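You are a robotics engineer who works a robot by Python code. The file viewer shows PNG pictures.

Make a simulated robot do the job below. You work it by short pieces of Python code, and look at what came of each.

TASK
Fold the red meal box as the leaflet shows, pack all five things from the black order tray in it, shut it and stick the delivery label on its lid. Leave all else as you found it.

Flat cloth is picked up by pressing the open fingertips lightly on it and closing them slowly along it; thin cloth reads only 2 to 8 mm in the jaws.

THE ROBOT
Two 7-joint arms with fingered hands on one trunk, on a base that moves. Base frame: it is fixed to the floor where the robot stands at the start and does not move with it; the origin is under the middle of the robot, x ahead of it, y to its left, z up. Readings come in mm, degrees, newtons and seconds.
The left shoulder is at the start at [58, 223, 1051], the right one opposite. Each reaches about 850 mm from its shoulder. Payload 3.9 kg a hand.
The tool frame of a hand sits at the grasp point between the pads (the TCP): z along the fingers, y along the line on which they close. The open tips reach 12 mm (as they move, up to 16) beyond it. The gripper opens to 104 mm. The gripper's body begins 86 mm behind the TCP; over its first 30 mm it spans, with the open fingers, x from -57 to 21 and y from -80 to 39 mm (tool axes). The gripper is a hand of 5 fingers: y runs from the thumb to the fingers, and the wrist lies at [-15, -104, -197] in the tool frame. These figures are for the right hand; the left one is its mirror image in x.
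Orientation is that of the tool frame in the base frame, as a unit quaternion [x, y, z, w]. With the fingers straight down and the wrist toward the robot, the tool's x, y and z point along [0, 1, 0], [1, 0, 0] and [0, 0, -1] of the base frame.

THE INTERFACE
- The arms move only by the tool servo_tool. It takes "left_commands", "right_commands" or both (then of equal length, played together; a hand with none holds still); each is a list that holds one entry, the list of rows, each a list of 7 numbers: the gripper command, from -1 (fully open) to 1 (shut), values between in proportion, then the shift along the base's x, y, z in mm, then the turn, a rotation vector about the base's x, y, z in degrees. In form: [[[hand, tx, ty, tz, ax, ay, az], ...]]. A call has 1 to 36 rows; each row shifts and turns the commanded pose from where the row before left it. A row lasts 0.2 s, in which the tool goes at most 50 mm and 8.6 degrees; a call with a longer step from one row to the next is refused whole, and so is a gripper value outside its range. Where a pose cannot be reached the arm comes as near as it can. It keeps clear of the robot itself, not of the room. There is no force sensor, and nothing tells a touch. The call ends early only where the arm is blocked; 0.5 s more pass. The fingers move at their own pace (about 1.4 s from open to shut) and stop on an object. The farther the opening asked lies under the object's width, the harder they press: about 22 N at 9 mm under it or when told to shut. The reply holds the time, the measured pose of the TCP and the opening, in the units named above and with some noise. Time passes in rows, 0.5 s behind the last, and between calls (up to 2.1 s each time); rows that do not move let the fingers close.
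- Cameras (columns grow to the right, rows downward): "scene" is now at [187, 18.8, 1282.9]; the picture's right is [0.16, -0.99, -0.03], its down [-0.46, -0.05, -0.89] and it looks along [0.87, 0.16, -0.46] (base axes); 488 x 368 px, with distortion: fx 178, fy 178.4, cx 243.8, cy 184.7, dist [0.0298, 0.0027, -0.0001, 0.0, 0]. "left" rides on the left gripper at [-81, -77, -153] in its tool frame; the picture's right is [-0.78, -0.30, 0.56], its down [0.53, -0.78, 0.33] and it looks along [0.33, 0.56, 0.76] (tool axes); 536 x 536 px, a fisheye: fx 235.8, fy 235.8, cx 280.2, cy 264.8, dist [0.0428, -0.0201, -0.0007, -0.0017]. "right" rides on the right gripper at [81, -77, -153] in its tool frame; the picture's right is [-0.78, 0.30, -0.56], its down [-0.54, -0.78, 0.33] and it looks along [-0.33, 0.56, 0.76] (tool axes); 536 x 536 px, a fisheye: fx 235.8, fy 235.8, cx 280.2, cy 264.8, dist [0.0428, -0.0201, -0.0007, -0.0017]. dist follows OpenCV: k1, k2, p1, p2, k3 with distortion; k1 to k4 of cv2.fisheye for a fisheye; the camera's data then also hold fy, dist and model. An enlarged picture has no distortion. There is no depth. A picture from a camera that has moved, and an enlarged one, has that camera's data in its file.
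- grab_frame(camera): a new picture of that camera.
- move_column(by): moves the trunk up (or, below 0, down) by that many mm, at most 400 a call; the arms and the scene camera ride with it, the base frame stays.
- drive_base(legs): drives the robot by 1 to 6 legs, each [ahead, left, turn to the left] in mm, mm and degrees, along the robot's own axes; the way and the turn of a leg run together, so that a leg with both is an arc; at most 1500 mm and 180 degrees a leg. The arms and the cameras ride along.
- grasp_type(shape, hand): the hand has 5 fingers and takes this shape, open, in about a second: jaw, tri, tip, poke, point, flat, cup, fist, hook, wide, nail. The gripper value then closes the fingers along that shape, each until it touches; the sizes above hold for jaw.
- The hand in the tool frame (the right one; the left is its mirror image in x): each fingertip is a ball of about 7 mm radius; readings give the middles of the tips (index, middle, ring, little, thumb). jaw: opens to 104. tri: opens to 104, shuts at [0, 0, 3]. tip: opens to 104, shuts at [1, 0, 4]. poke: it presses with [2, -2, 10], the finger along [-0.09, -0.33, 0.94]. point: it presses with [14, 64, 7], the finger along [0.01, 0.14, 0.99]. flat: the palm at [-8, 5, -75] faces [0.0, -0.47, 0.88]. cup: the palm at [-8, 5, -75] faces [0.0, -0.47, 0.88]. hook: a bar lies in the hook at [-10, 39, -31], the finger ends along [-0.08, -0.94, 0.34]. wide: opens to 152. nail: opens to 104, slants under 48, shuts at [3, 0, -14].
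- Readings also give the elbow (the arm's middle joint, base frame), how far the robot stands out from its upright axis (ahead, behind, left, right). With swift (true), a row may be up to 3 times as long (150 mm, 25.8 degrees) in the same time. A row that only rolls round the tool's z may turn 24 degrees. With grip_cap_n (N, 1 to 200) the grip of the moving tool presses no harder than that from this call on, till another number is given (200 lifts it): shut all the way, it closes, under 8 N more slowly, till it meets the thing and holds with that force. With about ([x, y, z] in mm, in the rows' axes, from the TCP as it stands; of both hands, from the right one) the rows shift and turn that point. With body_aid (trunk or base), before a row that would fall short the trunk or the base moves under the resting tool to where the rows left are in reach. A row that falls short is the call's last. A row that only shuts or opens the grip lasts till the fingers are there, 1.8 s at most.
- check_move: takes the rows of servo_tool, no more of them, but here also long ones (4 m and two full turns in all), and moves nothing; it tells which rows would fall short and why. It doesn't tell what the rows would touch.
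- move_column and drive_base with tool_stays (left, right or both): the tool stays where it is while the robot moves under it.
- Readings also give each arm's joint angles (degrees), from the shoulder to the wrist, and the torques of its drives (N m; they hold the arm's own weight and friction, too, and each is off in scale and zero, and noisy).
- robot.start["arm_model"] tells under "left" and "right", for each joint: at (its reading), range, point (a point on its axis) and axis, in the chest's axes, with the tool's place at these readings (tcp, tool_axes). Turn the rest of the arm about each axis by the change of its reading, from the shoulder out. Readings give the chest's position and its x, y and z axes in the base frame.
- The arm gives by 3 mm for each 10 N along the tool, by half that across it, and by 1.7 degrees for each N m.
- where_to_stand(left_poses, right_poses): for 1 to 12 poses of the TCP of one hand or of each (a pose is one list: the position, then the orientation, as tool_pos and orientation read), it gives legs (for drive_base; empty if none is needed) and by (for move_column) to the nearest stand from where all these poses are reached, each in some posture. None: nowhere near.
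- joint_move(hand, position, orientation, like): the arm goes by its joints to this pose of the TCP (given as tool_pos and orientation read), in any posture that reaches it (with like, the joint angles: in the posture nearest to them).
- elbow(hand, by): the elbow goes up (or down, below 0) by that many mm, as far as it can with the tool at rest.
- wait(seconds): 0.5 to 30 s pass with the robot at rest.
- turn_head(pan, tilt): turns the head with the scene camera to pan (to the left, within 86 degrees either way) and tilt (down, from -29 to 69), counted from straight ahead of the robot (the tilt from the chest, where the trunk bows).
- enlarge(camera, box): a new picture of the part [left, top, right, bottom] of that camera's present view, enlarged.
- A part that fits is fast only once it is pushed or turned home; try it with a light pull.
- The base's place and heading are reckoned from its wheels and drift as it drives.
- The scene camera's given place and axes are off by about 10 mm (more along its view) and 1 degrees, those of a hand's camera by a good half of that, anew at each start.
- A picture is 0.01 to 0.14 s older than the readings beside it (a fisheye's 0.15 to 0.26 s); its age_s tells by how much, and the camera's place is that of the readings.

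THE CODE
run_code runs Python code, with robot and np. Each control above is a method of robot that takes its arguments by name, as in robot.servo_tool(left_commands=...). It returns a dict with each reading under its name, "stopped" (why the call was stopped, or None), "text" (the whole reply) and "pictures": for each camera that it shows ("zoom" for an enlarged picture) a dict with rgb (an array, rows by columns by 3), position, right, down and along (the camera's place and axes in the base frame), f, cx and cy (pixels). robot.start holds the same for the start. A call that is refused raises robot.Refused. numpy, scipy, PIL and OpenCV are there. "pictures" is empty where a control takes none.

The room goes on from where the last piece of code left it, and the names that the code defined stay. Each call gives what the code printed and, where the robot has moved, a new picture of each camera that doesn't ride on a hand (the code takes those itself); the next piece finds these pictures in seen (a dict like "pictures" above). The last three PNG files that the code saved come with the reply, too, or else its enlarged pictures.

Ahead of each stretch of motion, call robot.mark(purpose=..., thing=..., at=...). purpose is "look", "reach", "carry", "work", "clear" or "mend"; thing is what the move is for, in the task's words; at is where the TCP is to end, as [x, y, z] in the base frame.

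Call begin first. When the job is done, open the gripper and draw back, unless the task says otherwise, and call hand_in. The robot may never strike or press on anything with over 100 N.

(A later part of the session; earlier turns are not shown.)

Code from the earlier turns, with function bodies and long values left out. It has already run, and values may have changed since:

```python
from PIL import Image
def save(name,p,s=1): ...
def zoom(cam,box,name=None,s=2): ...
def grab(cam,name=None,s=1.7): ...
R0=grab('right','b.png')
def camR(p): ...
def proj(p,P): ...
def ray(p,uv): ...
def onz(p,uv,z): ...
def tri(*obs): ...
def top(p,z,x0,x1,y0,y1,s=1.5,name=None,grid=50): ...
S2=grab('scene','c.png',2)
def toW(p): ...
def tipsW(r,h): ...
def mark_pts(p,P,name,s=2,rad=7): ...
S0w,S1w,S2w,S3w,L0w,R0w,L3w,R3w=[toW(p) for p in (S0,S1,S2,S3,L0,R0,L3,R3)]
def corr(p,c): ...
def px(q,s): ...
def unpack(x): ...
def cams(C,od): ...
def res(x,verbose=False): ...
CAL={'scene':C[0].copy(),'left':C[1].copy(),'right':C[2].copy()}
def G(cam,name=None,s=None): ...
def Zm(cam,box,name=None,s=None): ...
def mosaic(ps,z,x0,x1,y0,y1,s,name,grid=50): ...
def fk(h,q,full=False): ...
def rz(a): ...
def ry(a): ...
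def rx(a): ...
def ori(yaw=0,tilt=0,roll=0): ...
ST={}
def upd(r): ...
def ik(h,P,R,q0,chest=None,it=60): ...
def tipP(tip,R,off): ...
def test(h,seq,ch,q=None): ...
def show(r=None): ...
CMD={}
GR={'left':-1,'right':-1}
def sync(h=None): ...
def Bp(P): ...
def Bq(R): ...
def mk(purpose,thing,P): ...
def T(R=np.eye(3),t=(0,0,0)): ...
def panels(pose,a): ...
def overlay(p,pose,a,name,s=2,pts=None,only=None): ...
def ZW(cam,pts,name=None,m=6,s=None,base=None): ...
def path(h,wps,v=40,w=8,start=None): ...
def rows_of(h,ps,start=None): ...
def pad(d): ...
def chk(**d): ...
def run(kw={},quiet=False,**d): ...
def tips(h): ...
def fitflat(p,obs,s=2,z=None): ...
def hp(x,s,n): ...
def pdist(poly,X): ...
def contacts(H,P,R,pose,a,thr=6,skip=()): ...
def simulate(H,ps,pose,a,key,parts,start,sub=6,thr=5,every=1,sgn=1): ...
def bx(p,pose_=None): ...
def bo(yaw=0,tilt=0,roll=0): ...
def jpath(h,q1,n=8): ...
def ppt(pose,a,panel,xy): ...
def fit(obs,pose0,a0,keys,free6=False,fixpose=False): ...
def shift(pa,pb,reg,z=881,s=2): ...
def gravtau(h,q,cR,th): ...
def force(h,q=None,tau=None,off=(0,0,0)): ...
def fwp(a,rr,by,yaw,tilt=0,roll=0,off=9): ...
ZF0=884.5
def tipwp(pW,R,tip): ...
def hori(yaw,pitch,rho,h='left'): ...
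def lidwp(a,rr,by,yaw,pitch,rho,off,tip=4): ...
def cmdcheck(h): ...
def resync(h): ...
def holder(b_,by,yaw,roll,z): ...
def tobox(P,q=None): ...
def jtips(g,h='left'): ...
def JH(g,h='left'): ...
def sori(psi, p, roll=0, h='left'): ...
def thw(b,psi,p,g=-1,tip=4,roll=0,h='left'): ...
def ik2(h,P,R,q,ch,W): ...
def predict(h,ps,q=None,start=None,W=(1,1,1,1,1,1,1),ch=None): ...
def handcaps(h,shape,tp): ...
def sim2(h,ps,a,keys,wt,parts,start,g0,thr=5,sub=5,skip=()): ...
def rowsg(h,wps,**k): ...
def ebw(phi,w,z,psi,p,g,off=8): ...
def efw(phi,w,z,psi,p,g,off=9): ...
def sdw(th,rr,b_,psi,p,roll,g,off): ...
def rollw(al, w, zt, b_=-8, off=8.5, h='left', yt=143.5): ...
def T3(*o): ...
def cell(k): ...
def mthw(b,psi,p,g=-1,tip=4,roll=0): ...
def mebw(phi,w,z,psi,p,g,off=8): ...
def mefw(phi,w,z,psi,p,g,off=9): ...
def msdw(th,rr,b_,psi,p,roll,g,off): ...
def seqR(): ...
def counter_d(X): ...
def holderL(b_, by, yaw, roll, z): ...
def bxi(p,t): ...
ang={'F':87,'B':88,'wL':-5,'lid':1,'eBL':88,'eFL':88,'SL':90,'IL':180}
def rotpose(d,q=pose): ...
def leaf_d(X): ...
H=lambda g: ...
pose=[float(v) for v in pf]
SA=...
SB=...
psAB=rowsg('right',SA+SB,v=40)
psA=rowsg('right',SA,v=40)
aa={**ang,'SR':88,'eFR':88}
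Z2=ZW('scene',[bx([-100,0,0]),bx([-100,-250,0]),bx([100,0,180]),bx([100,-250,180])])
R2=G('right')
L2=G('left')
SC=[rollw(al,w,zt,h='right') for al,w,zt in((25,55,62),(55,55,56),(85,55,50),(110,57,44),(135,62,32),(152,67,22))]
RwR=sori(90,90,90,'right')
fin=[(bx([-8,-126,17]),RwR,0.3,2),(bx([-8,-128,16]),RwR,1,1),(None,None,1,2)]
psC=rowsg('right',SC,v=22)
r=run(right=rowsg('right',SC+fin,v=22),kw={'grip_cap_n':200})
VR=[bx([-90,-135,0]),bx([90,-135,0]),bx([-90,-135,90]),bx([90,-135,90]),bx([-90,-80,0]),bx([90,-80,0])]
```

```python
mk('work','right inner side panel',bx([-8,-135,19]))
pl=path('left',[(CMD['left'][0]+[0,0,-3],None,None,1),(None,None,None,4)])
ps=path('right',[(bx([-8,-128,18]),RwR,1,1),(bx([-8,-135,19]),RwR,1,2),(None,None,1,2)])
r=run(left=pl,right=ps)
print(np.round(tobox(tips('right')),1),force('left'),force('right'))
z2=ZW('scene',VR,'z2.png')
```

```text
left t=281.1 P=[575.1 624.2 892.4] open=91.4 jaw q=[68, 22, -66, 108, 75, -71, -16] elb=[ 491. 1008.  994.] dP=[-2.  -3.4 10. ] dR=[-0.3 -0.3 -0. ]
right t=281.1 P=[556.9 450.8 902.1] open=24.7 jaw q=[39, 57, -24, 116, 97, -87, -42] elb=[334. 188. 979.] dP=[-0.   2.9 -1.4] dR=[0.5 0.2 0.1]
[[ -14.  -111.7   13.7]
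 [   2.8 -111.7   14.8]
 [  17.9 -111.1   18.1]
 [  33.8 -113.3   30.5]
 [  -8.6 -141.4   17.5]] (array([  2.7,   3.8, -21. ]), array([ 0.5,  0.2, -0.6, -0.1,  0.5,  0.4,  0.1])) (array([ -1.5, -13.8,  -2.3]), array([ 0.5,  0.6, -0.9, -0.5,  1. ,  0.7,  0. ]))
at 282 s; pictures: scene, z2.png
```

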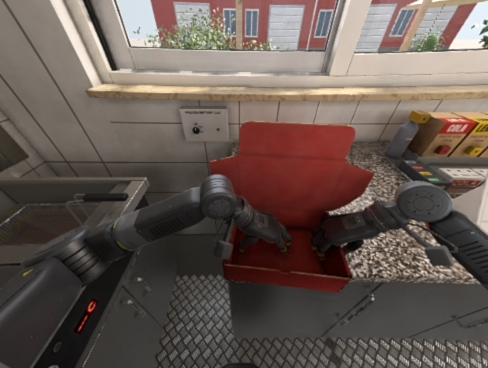

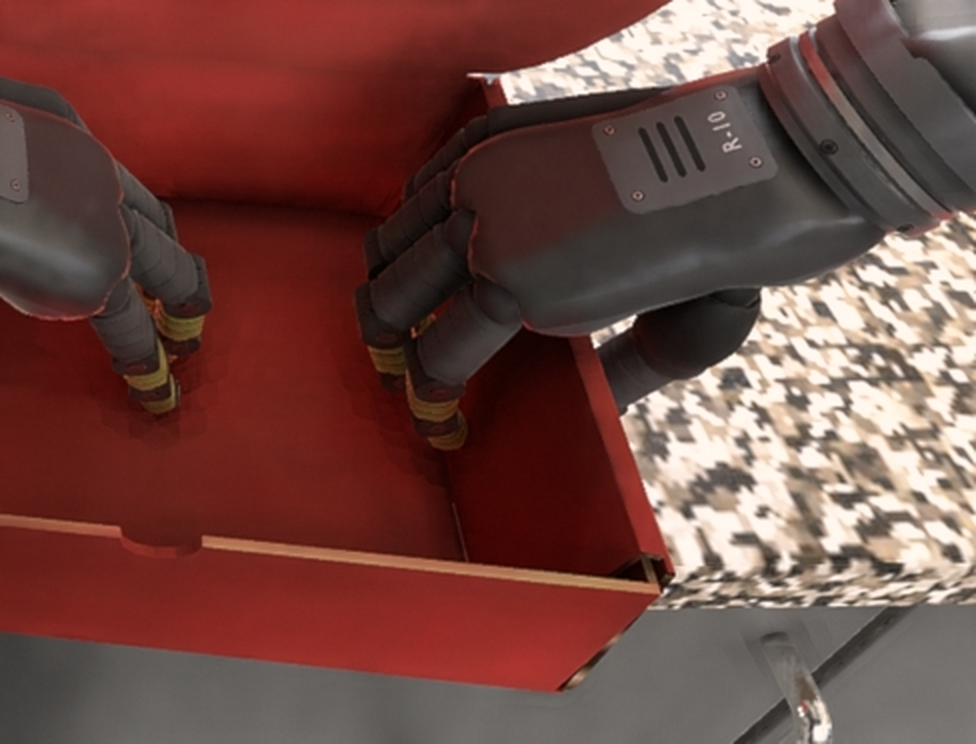

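```python
mk('work','right inner side panel',bx([-8,-140,21]))
pl=path('left',[(CMD['left'][0]+[0,1,-2.5],None,None,1),(None,None,None,3)])
ps=path('right',[(bx([-8,-136,20]),RwR,1,1),(bx([-8,-141,21]),RwR,1,1),(None,None,1,2)])
r=run(left=pl,right=ps)
print(np.round(tobox(tips('right')),1),force('left'),force('right'))
z2=ZW('scene',VR,'z2.png');z1=ZW('left',[bx([-70,-125,0]),bx([-20,-125,0]),bx([-70,-125,25]),bx([-20,-110,0])],'z1.png')
```

```text
left t=283.5 P=[575.1 624.2 892.2] open=90.9 jaw q=[69, 22, -66, 108, 75, -71, -16] elb=[ 493. 1007.  999.] dP=[-2.  -4.4 12.3] dR=[-0.2 -0.3 -0.1]
right t=283.5 P=[556.1 445.2 902.1] open=14.7 jaw q=[38, 57, -23, 115, 97, -87, -42] elb=[330. 185. 982.] dP=[-0.3  3.4 -3.4] dR=[0.1 0.2 0. ]
[[ -15.2 -120.9   13.7]
 [   1.8 -122.    13.9]
 [  19.2 -120.4   18.4]
 [  33.4 -119.8   30.1]
 [  -9.9 -140.1   18.6]] (array([  4.5,   5.3, -23.5]), array([ 0.9,  0.2, -1. , -0.1,  0.5,  0.6,  0. ])) (array([ -2.5, -16. ,   2.6]), array([ 0.1,  0.7, -0.6, -0.4,  1. ,  1. , -0. ]))
at 285 s; pictures: scene, z2.png, z1.png
```

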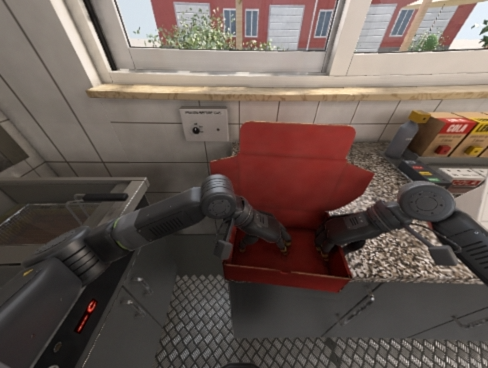

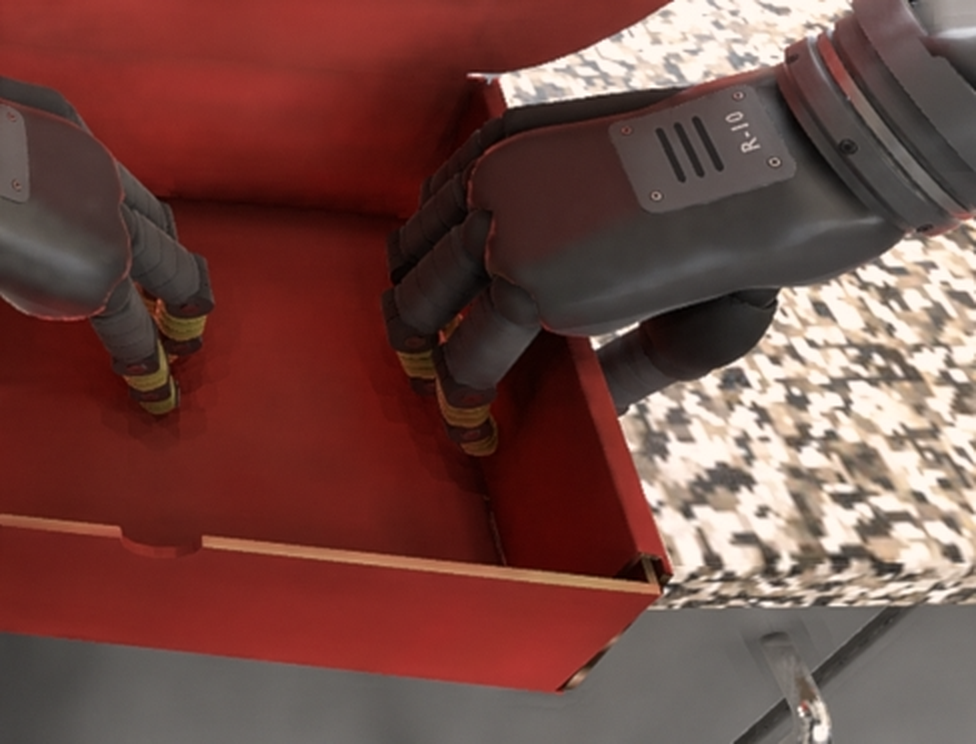

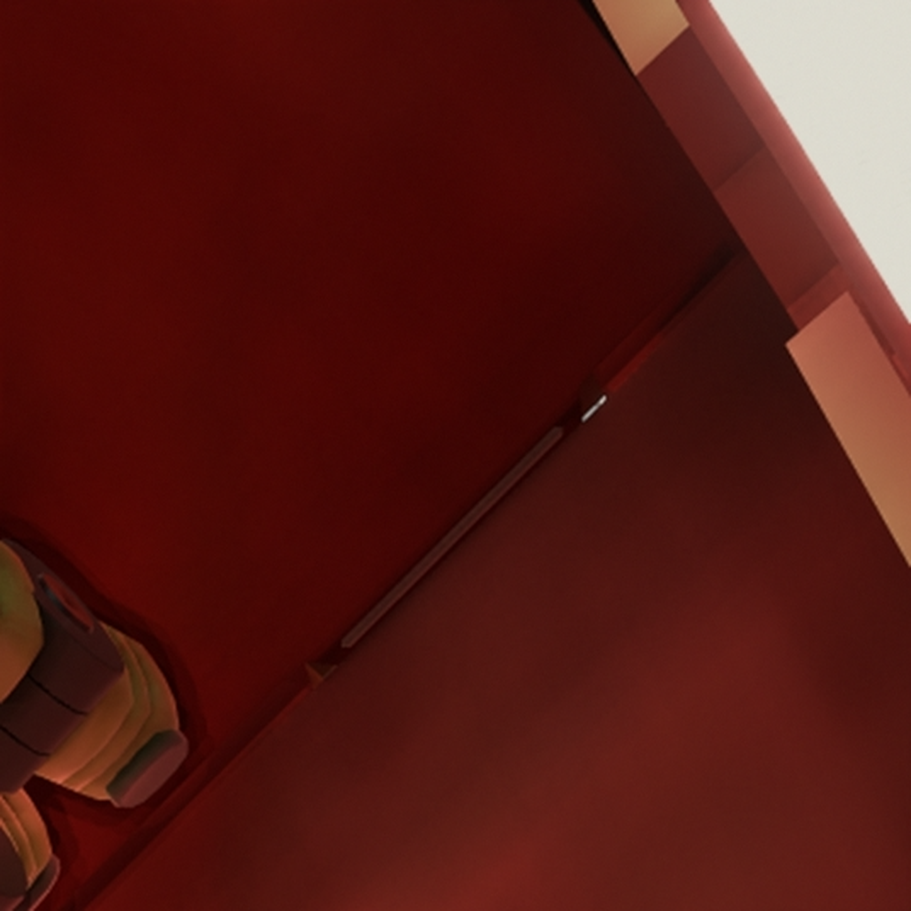

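```python
g=0.25;tpm=jtips(g,'right')[1]
mk('work','right inner side panel',tipP(bx([4,-131,79]),RwR,tpm))
pl=path('left',[(None,None,None,1),(CMD['left'][0]+[-1,-3,7],None,None,2)])
ps=path('right',[(bx([-8,-133,14]),RwR,1,2),(None,None,g,2),(bx([-8,-131,55]),RwR,g,1),(bx([-8,-133,98]),RwR,g,1),(tipP(bx([4,-131,94]),RwR,tpm),RwR,g,1)])
r=run(left=pl,right=ps)
print(np.round(tobox(tips('right')),1),force('left'),force('right'))
z2=ZW('scene',VR,'z2.png');z1=ZW('left',VR,'z1.png');z3=ZW('right',[bx([-90,-125,0]),bx([60,-125,0]),bx([-90,-135,85]),bx([60,-135,85])],'z3.png')
```

```text
left t=287.7 P=[574.5 623.5 892.4] open=90.3 jaw q=[68, 22, -66, 108, 75, -71, -16] elb=[ 491. 1010.  997.] dP=[-1.6 -2.1  5.5] dR=[-0.5 -0.3  0.2]
right t=287.7 P=[557.9 426.1 982.3] open=37.8 jaw q=[50, 58, -20, 113, 105, -96, -37] elb=[ 353.  183. 1014.] dP=[ 1.8  0.8 -0.1] dR=[ 0.2  0.1 -0.1]
[[ -10.8 -129.8   94. ]
 [   6.5 -129.8   94.3]
 [  22.  -128.2   98.1]
 [  38.  -128.   109.7]
 [  -5.7 -185.1   95.2]] (array([  1.4,   0.8, -11.8]), array([ 1.8, -0.3, -1.7, -0.2,  0.2, -0.2,  0. ])) (array([ 0.4, -4. , -2.8]), array([ 0.4,  0.4, -0.8, -0.5,  0.7,  0.5,  0. ]))
at 290 s; pictures: scene, z2.png, z1.png, z3.png
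```

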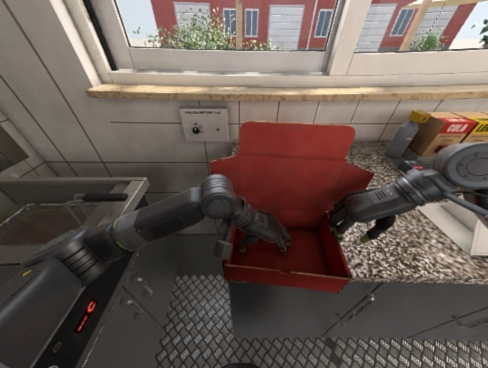

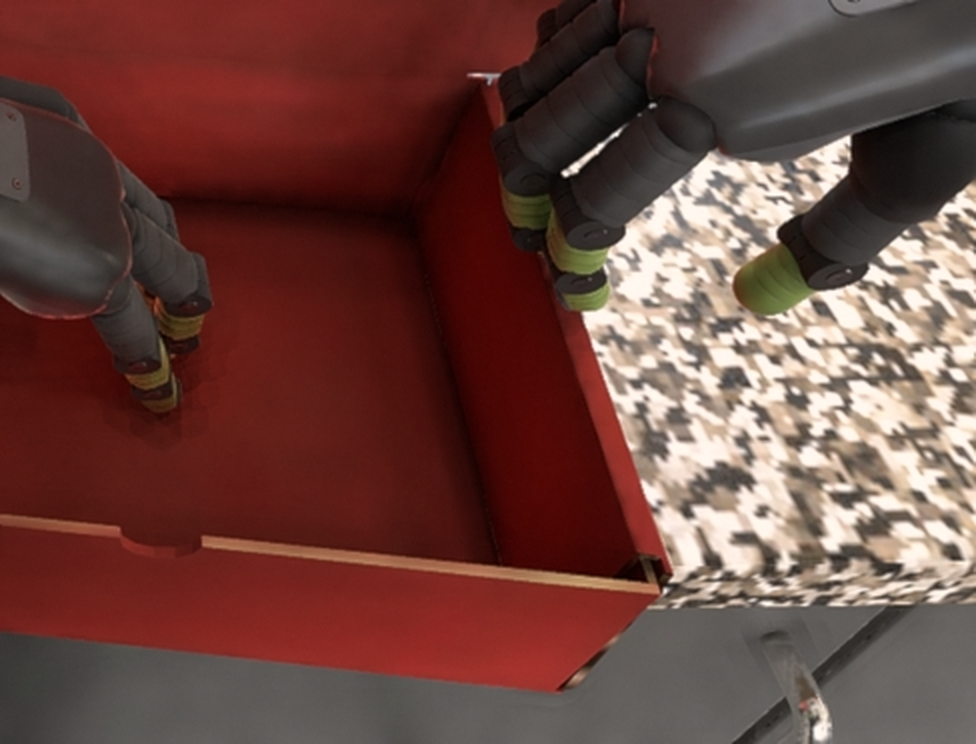

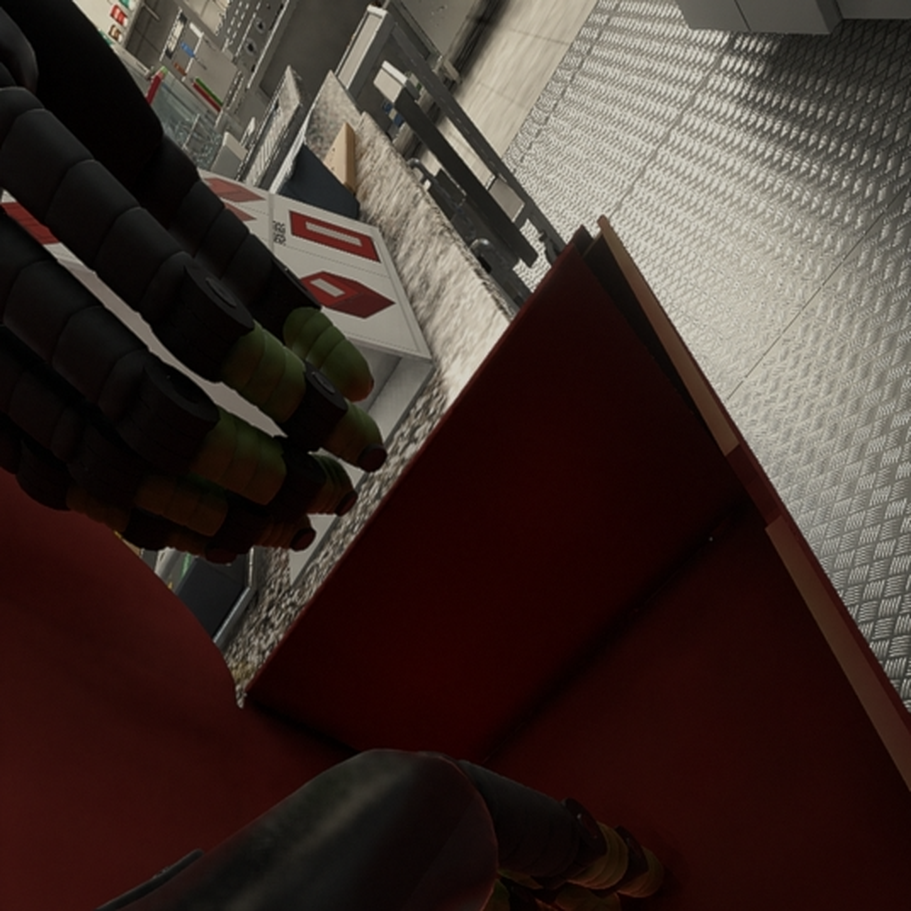

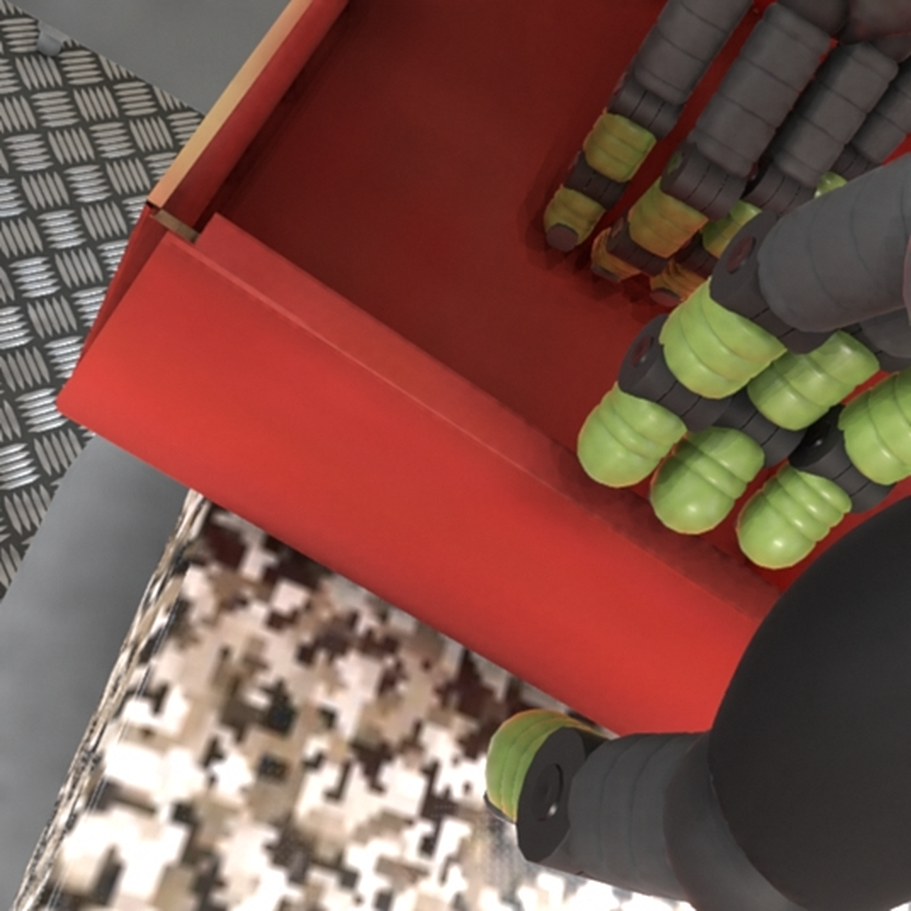

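```python
z1=ZW('left',[bx([-70,-125,0]),bx([-20,-125,0]),bx([-70,-125,25]),bx([-20,-110,0])])
Image.fromarray((np.clip(z1['rgb']/255.,0,1)**0.55*255).astype('uint8')).resize((900,900)).save('z1.png')
z2=ZW('scene',[bx([-70,-125,0]),bx([70,-125,0]),bx([-70,-125,25]),bx([70,-110,0])])
Image.fromarray((np.clip(z2['rgb']/255.,0,1)**0.6*255).astype('uint8')).resize((976,744)).save('z2.png')
save('s0.png',robot.start['pictures']['scene'],2.4)
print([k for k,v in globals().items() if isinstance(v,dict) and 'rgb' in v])
```

```text
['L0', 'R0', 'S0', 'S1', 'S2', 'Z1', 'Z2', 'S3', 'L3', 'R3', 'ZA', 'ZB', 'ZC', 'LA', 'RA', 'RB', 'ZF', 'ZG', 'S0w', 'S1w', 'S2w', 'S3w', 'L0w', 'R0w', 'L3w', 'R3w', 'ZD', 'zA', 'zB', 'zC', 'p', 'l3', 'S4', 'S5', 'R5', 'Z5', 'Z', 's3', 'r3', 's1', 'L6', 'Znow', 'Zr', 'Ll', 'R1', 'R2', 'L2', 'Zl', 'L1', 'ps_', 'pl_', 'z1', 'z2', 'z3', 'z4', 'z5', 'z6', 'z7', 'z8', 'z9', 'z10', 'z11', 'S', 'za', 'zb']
at 294 s; pictures: z1.png, z2.png, s0.png
```

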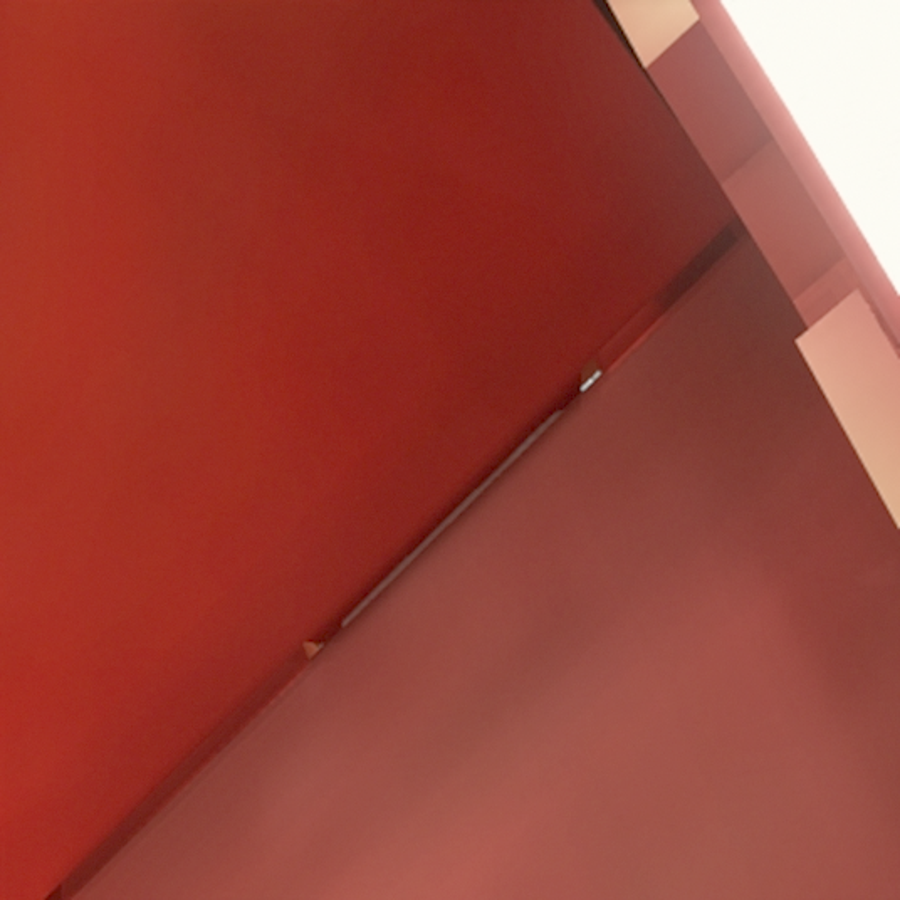

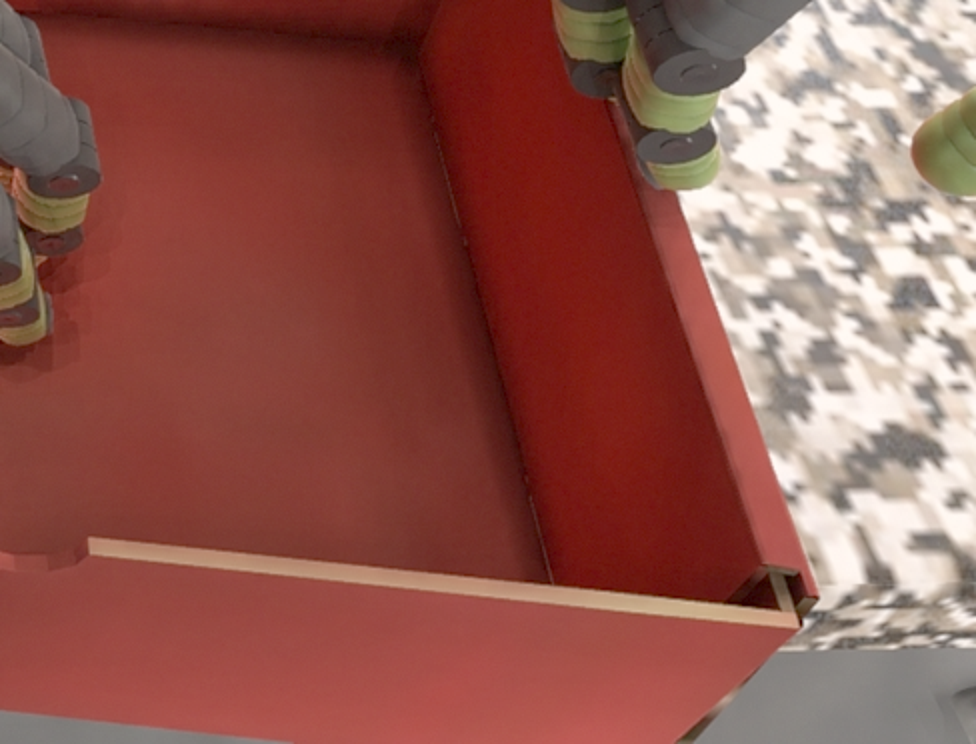

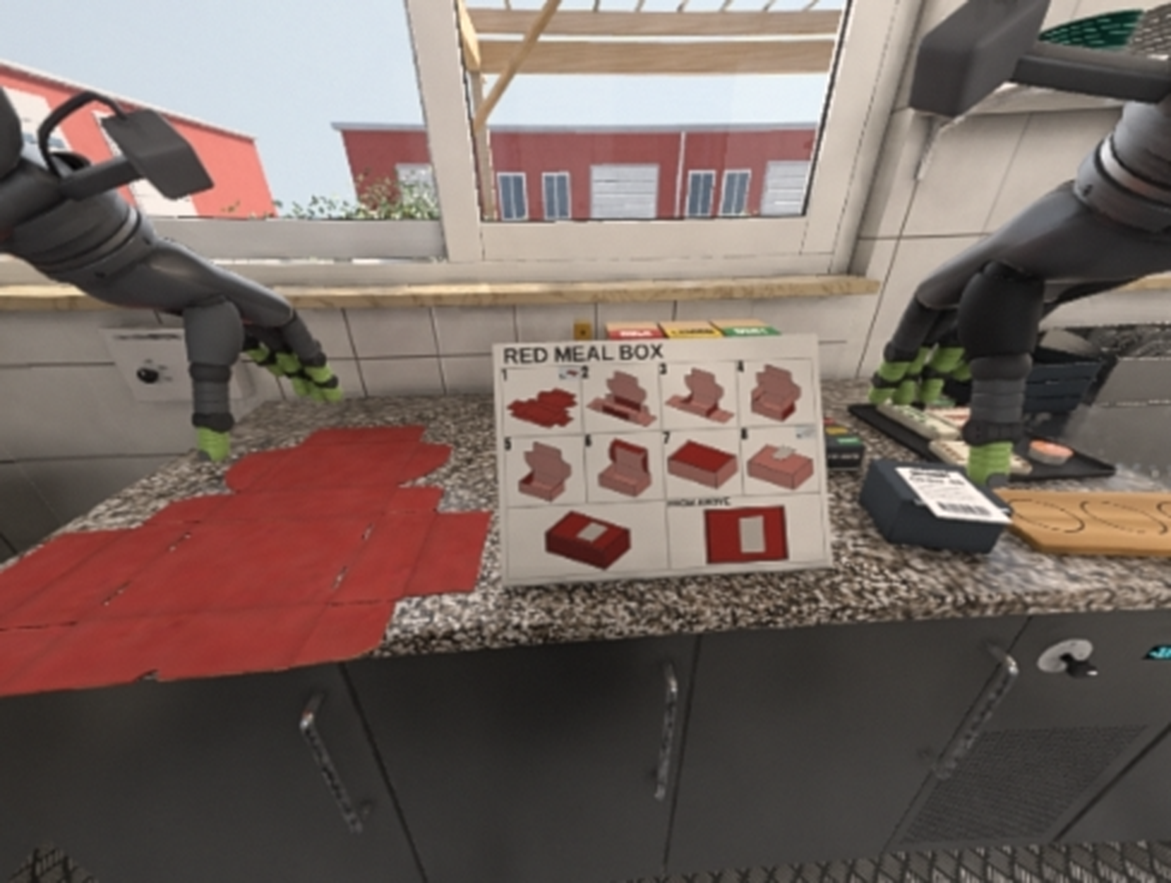

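```python
ps=path('right',[(tipP(bx([4,-131,79]),RwR,tpm),RwR,g,2),(None,None,g,1)])
r=run(right=ps);print(force('right'))
for n in ['S0','S1','S2','S3','ZA','ZB','ZC','ZD','ZF','ZG','RA','RB','R0','R3','zA','zB','zC','S1w','S2w','S3w','R0w']:
    p=globals()[n];print(n,np.round(p['position']),np.round(p['along'],2),round(p['f']))
```

```text
left t=297.0 P=[575.4 624.4 892.3] open=90.4 jaw q=[68, 22, -66, 108, 75, -71, -16] elb=[ 491. 1011. 1000.] dP=[-0.7 -1.2  5.4] dR=[-0.2 -0.2  0.3]
right t=297.0 P=[557.9 427.6 975.7] open=38.4 jaw q=[47, 59, -20, 113, 105, -95, -39] elb=[ 346.  180. 1011.] dP=[1.8 2.2 8.4] dR=[ 1.3 -0.3 -0.1]
(array([ -2.1,  -7.2, -19.4]), array([-0. ,  0.6, -0.4, -0.3,  0.8,  0.9, -0.1]))
S0 [ 187.   19. 1283.] [ 0.9  0.2 -0.5] 178
S1 [ 126.   88. 1262.] [ 0.3  0.7 -0.6] 178
S2 [ 154.  -74. 1275.] [ 0.6 -0.6 -0.5] 178
S3 [ 204.  446. 1254.] [ 0.7  0.1 -0.7] 178
ZA [ 293.  393. 1254.] [ 0.7  0.  -0.7] 741
ZB [ 293.  393. 1254.] [ 0.7  0.  -0.7] 738
ZC [ 293.  393. 1254.] [ 0.7  0.  -0.7] 671
ZD [ 293.  393. 1255.] [ 0.7 -0.  -0.7] 727
ZF [ 293.  393. 1254.] [ 0.7  0.  -0.7] 850
ZG [ 293.  393. 1254.] [ 0.7  0.  -0.7] 763
RA [ 527.  312. 1310.] [ 0.6 -0.3 -0.8] 554
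RB [ 527.  312. 1310.] [ 0.6 -0.3 -0.8] 230
R0 [ 409.  -81. 1310.] [ 0.6 -0.3 -0.8] 236
R3 [ 449.  416. 1310.] [ 0.6 -0.2 -0.8] 236
zA [ 293.  393. 1255.] [ 0.7 -0.  -0.7] 741
zB [ 293.  393. 1255.] [ 0.7 -0.  -0.7] 738
zC [ 293.  393. 1255.] [ 0.7 -0.  -0.7] 671
S1w [ 142.   59. 1262.] [ 0.5  0.6 -0.6] 178
S2w [ 135. -105. 1275.] [ 0.4 -0.7 -0.5] 178
S3w [ 293.  393. 1254.] [ 0.7  0.  -0.7] 178
R0w [ 383. -165. 1310.] [ 0.5 -0.4 -0.8] 236
at 297 s; pictures: scene
```

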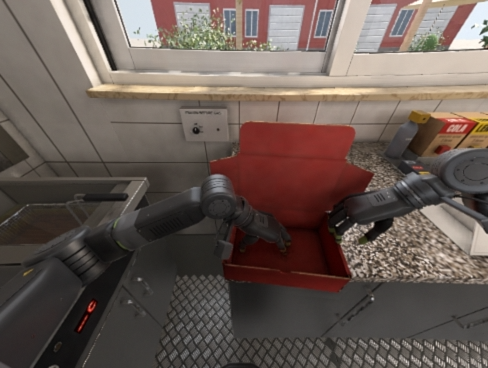

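```python
save('a.png',S2,2.4);save('b.png',R0,1.9)
S2c=corr(S2w,CAL['scene']);R0c=corr(R0w,CAL['right'])
top(R0c,882,450,1300,-1350,-100,s=0.9,name='c.png',grid=100)
```

```text
at 297 s; pictures: a.png, b.png, c.png
```

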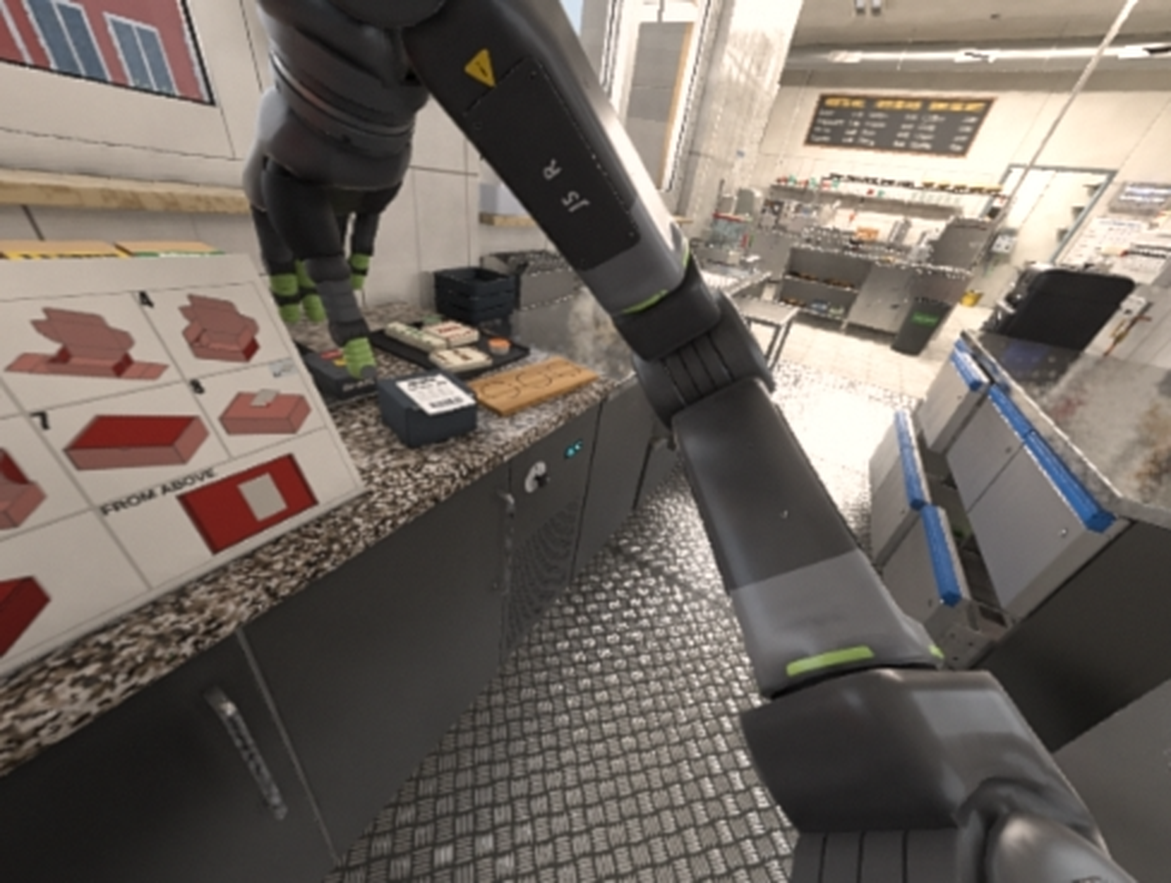

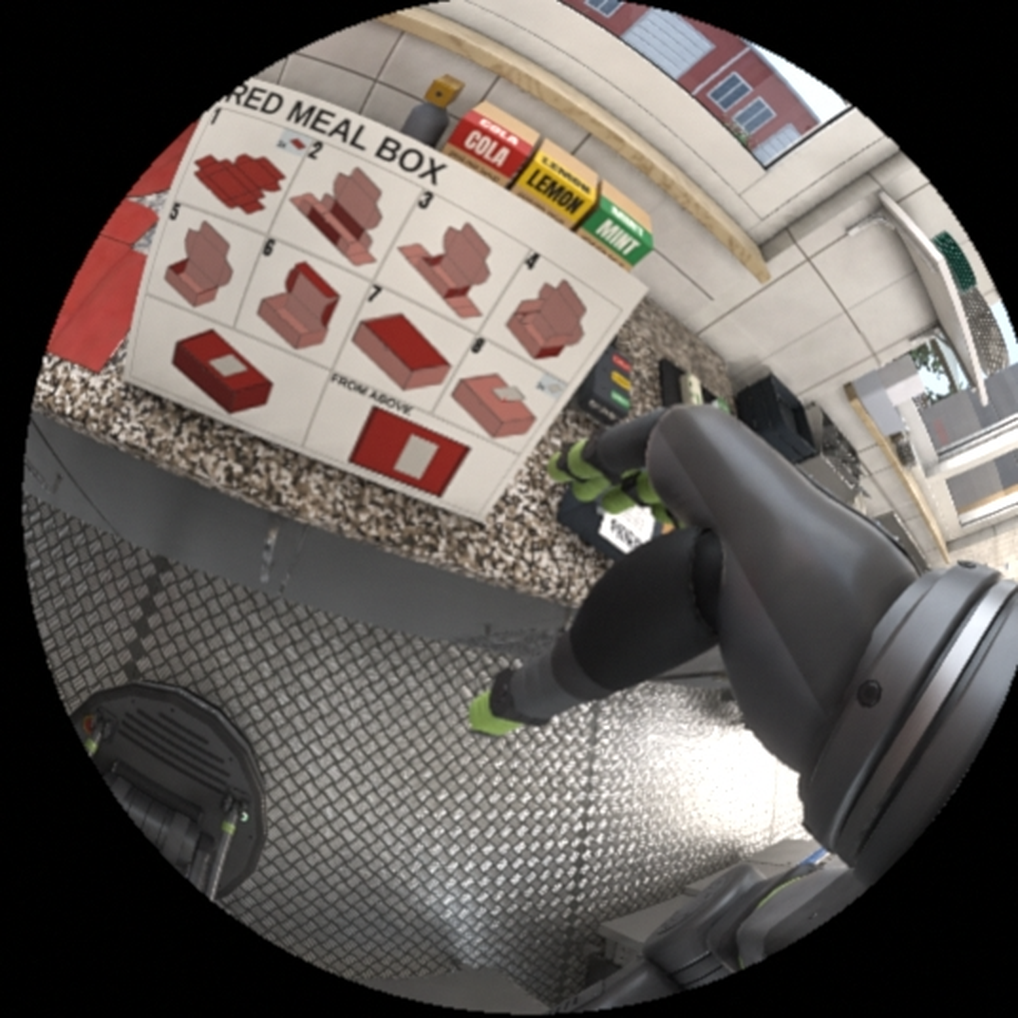

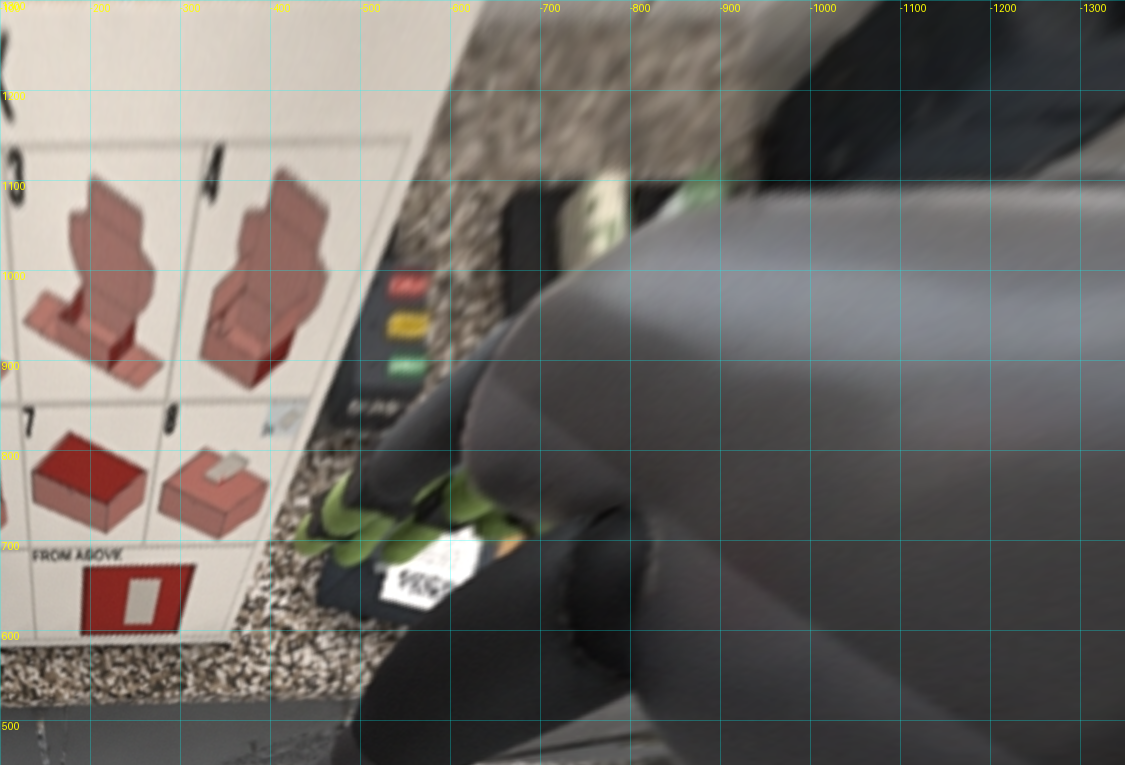

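```python
top(S2c,882,400,1300,-1700,-200,s=0.75,name='a.png',grid=100)
top(corr(S0w,CAL['scene']),882,400,1300,-1500,-200,s=0.8,name='b.png',grid=100)
Image.fromarray(S2['rgb'][95:200,120:290]).resize((1190,735),Image.LANCZOS).save('c.png')
for q in [(893,418),(870,580),(947,600),(1000,637),(943,672),(885,560),(962,328)]: print(q,np.round(onz(S2c,px(q,2.4),0)),np.round(onz(S2c,px(q,2.4),400)),np.round(onz(S2c,px(q,2.4),880)))
```

```text
(893, 418) [ -390. -3992.     0.] [ -225. -2774.   400.] [  -28. -1312.   880.]
(870, 580) [ -331. -1902.     0.] [ -185. -1339.   400.] [ -10. -663.  880.]
(947, 600) [ -603. -2005.     0.] [ -372. -1409.   400.] [ -94. -695.  880.]
(1000, 637) [ -760. -1926.     0.] [ -479. -1355.   400.] [-143. -670.  880.]
(943, 672) [ -562. -1595.     0.] [ -343. -1128.   400.] [ -81. -567.  880.]
(885, 560) [ -382. -2091.     0.] [ -220. -1468.   400.] [ -25. -721.  880.]
(962, 328) [-1240. -9056.     0.] [ -809. -6251.   400.] [ -292. -2886.   880.]
at 297 s; pictures: a.png, b.png, c.png
```

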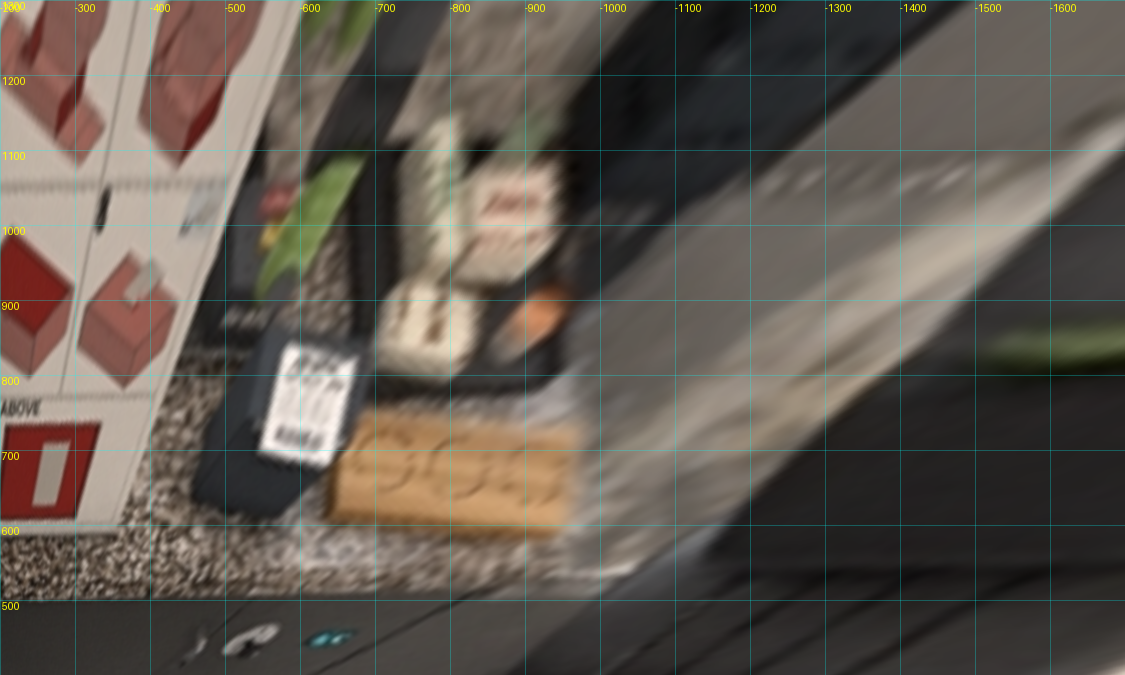

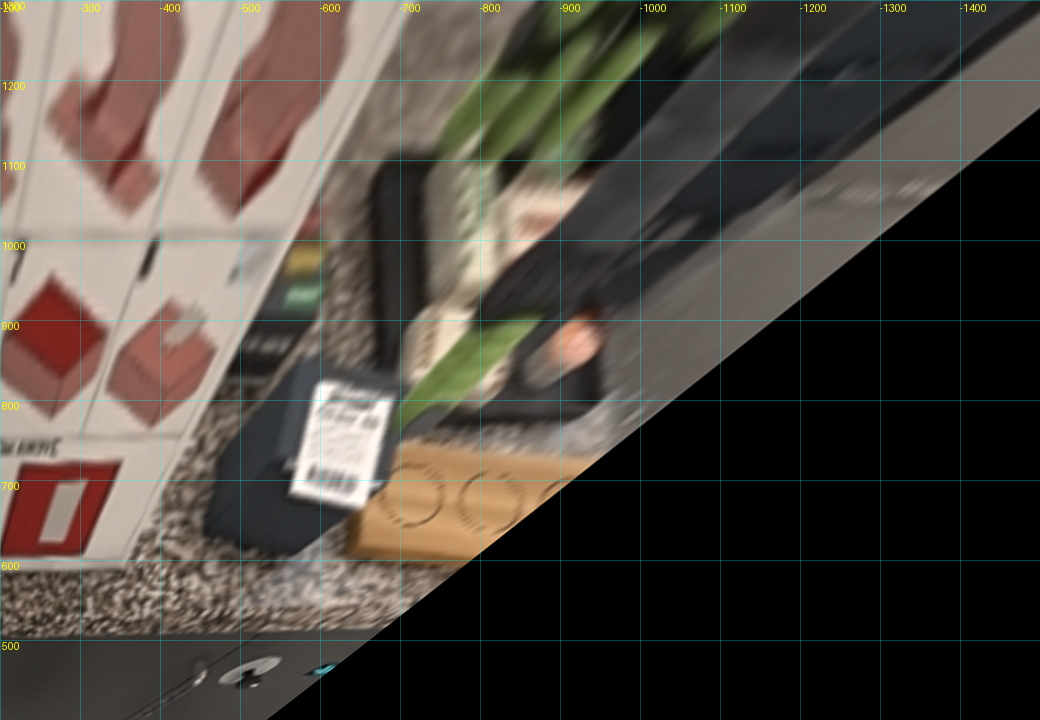

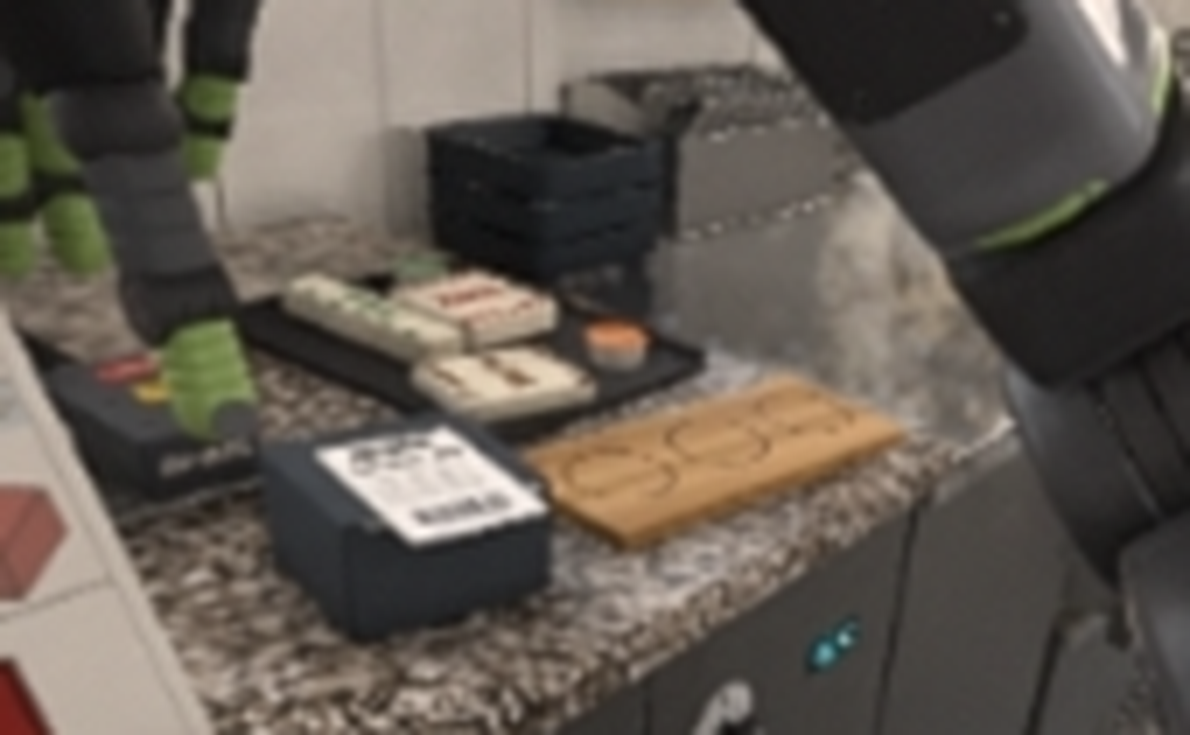

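```python
robot.mark(purpose='look',thing='black order tray',at=Bp(ST['right'][0]))
r=robot.turn_head(pan=-68,tilt=18);upd(r)
SA0=G('scene','a.png')
ZA1=ZW('scene',[[450,-500,882],[450,-2200,882],[1100,-2200,882],[900,-700,882],[900,-2000,1100]],'b.png',base=SA0)
top(ZA1,882,300,1300,-2600,-300,s=0.5,name='c.png',grid=100)
print(SA0['position'])
```

```text
[ 250.8  579.3 1375.2]
at 300 s; pictures: scene, a.png, b.png, c.png
```

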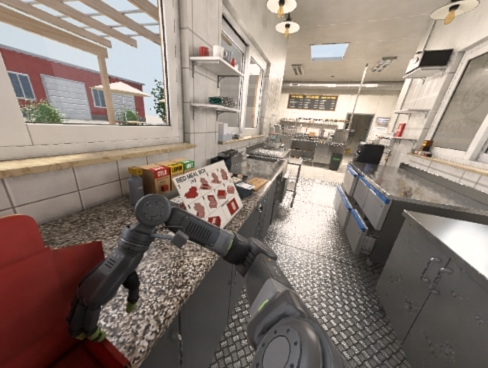

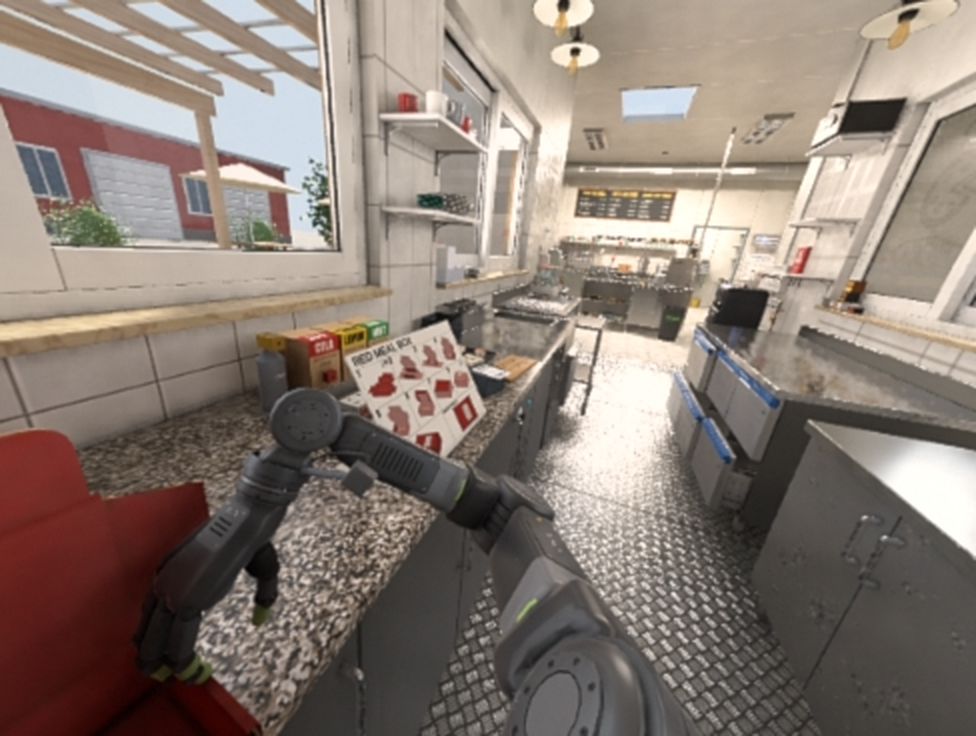

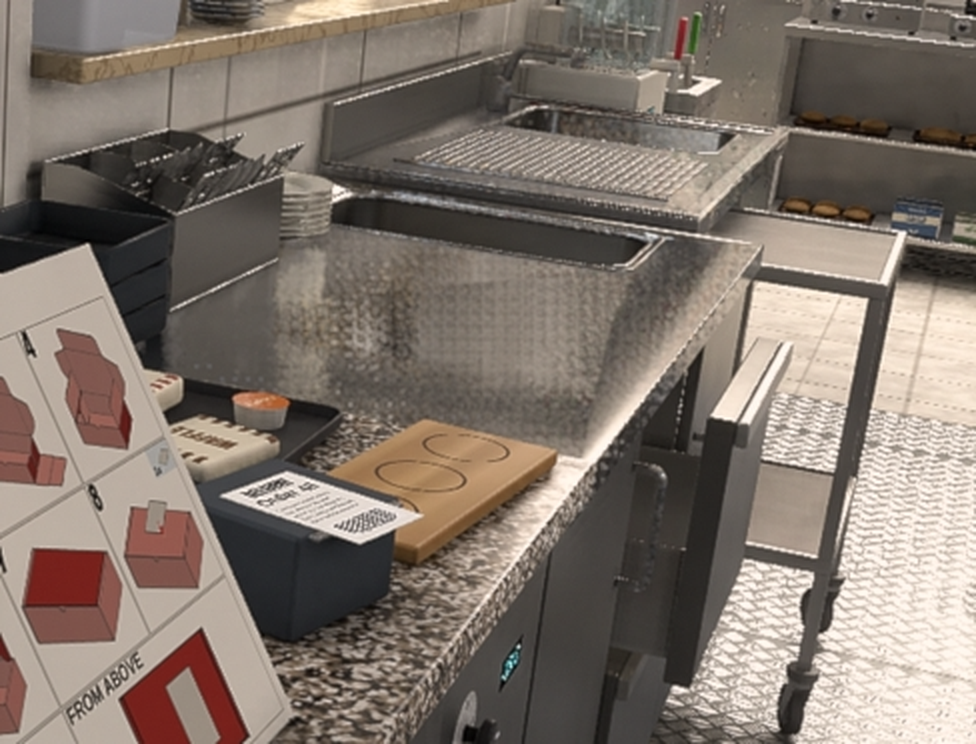

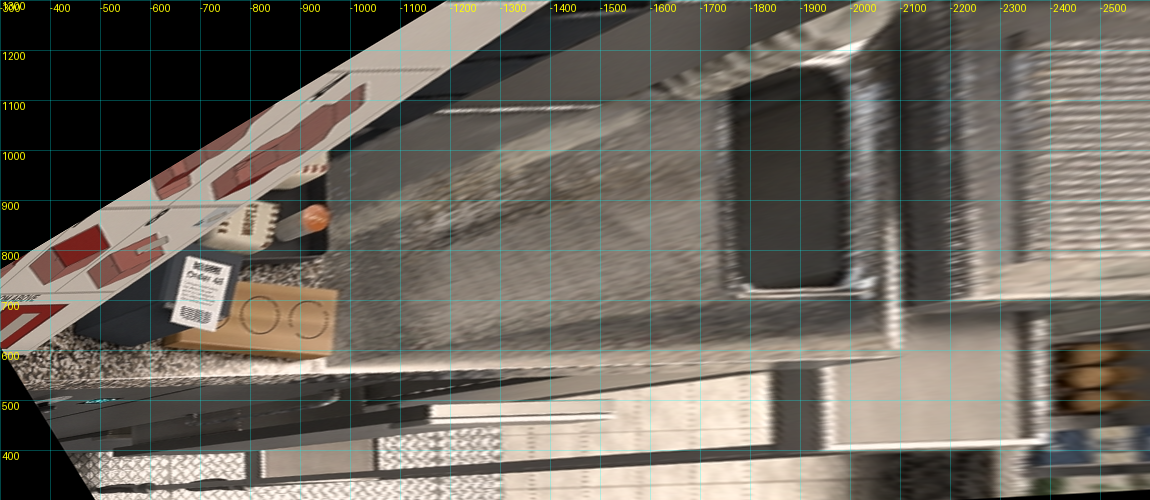

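```python
robot.mark(purpose='look',thing='red meal box',at=Bp(ST['right'][0]))
r=robot.turn_head(pan=-14,tilt=30);upd(r)
ang.update({'SR':90,'IR':180,'eFR':89,'F':86})
VL=[bx([90,200,80]),bx([90,-200,80]),bx([90,200,330]),bx([90,-200,330])]
Z2=ZW('scene',VL,'a.png');overlay(Z2,pose,ang,'b.png')
Z3=ZW('scene',[bx([90,-90,220]),bx([90,-160,220]),bx([90,-90,280])],'c.png')
```

```text
at 304 s; pictures: scene, a.png, b.png, c.png
```

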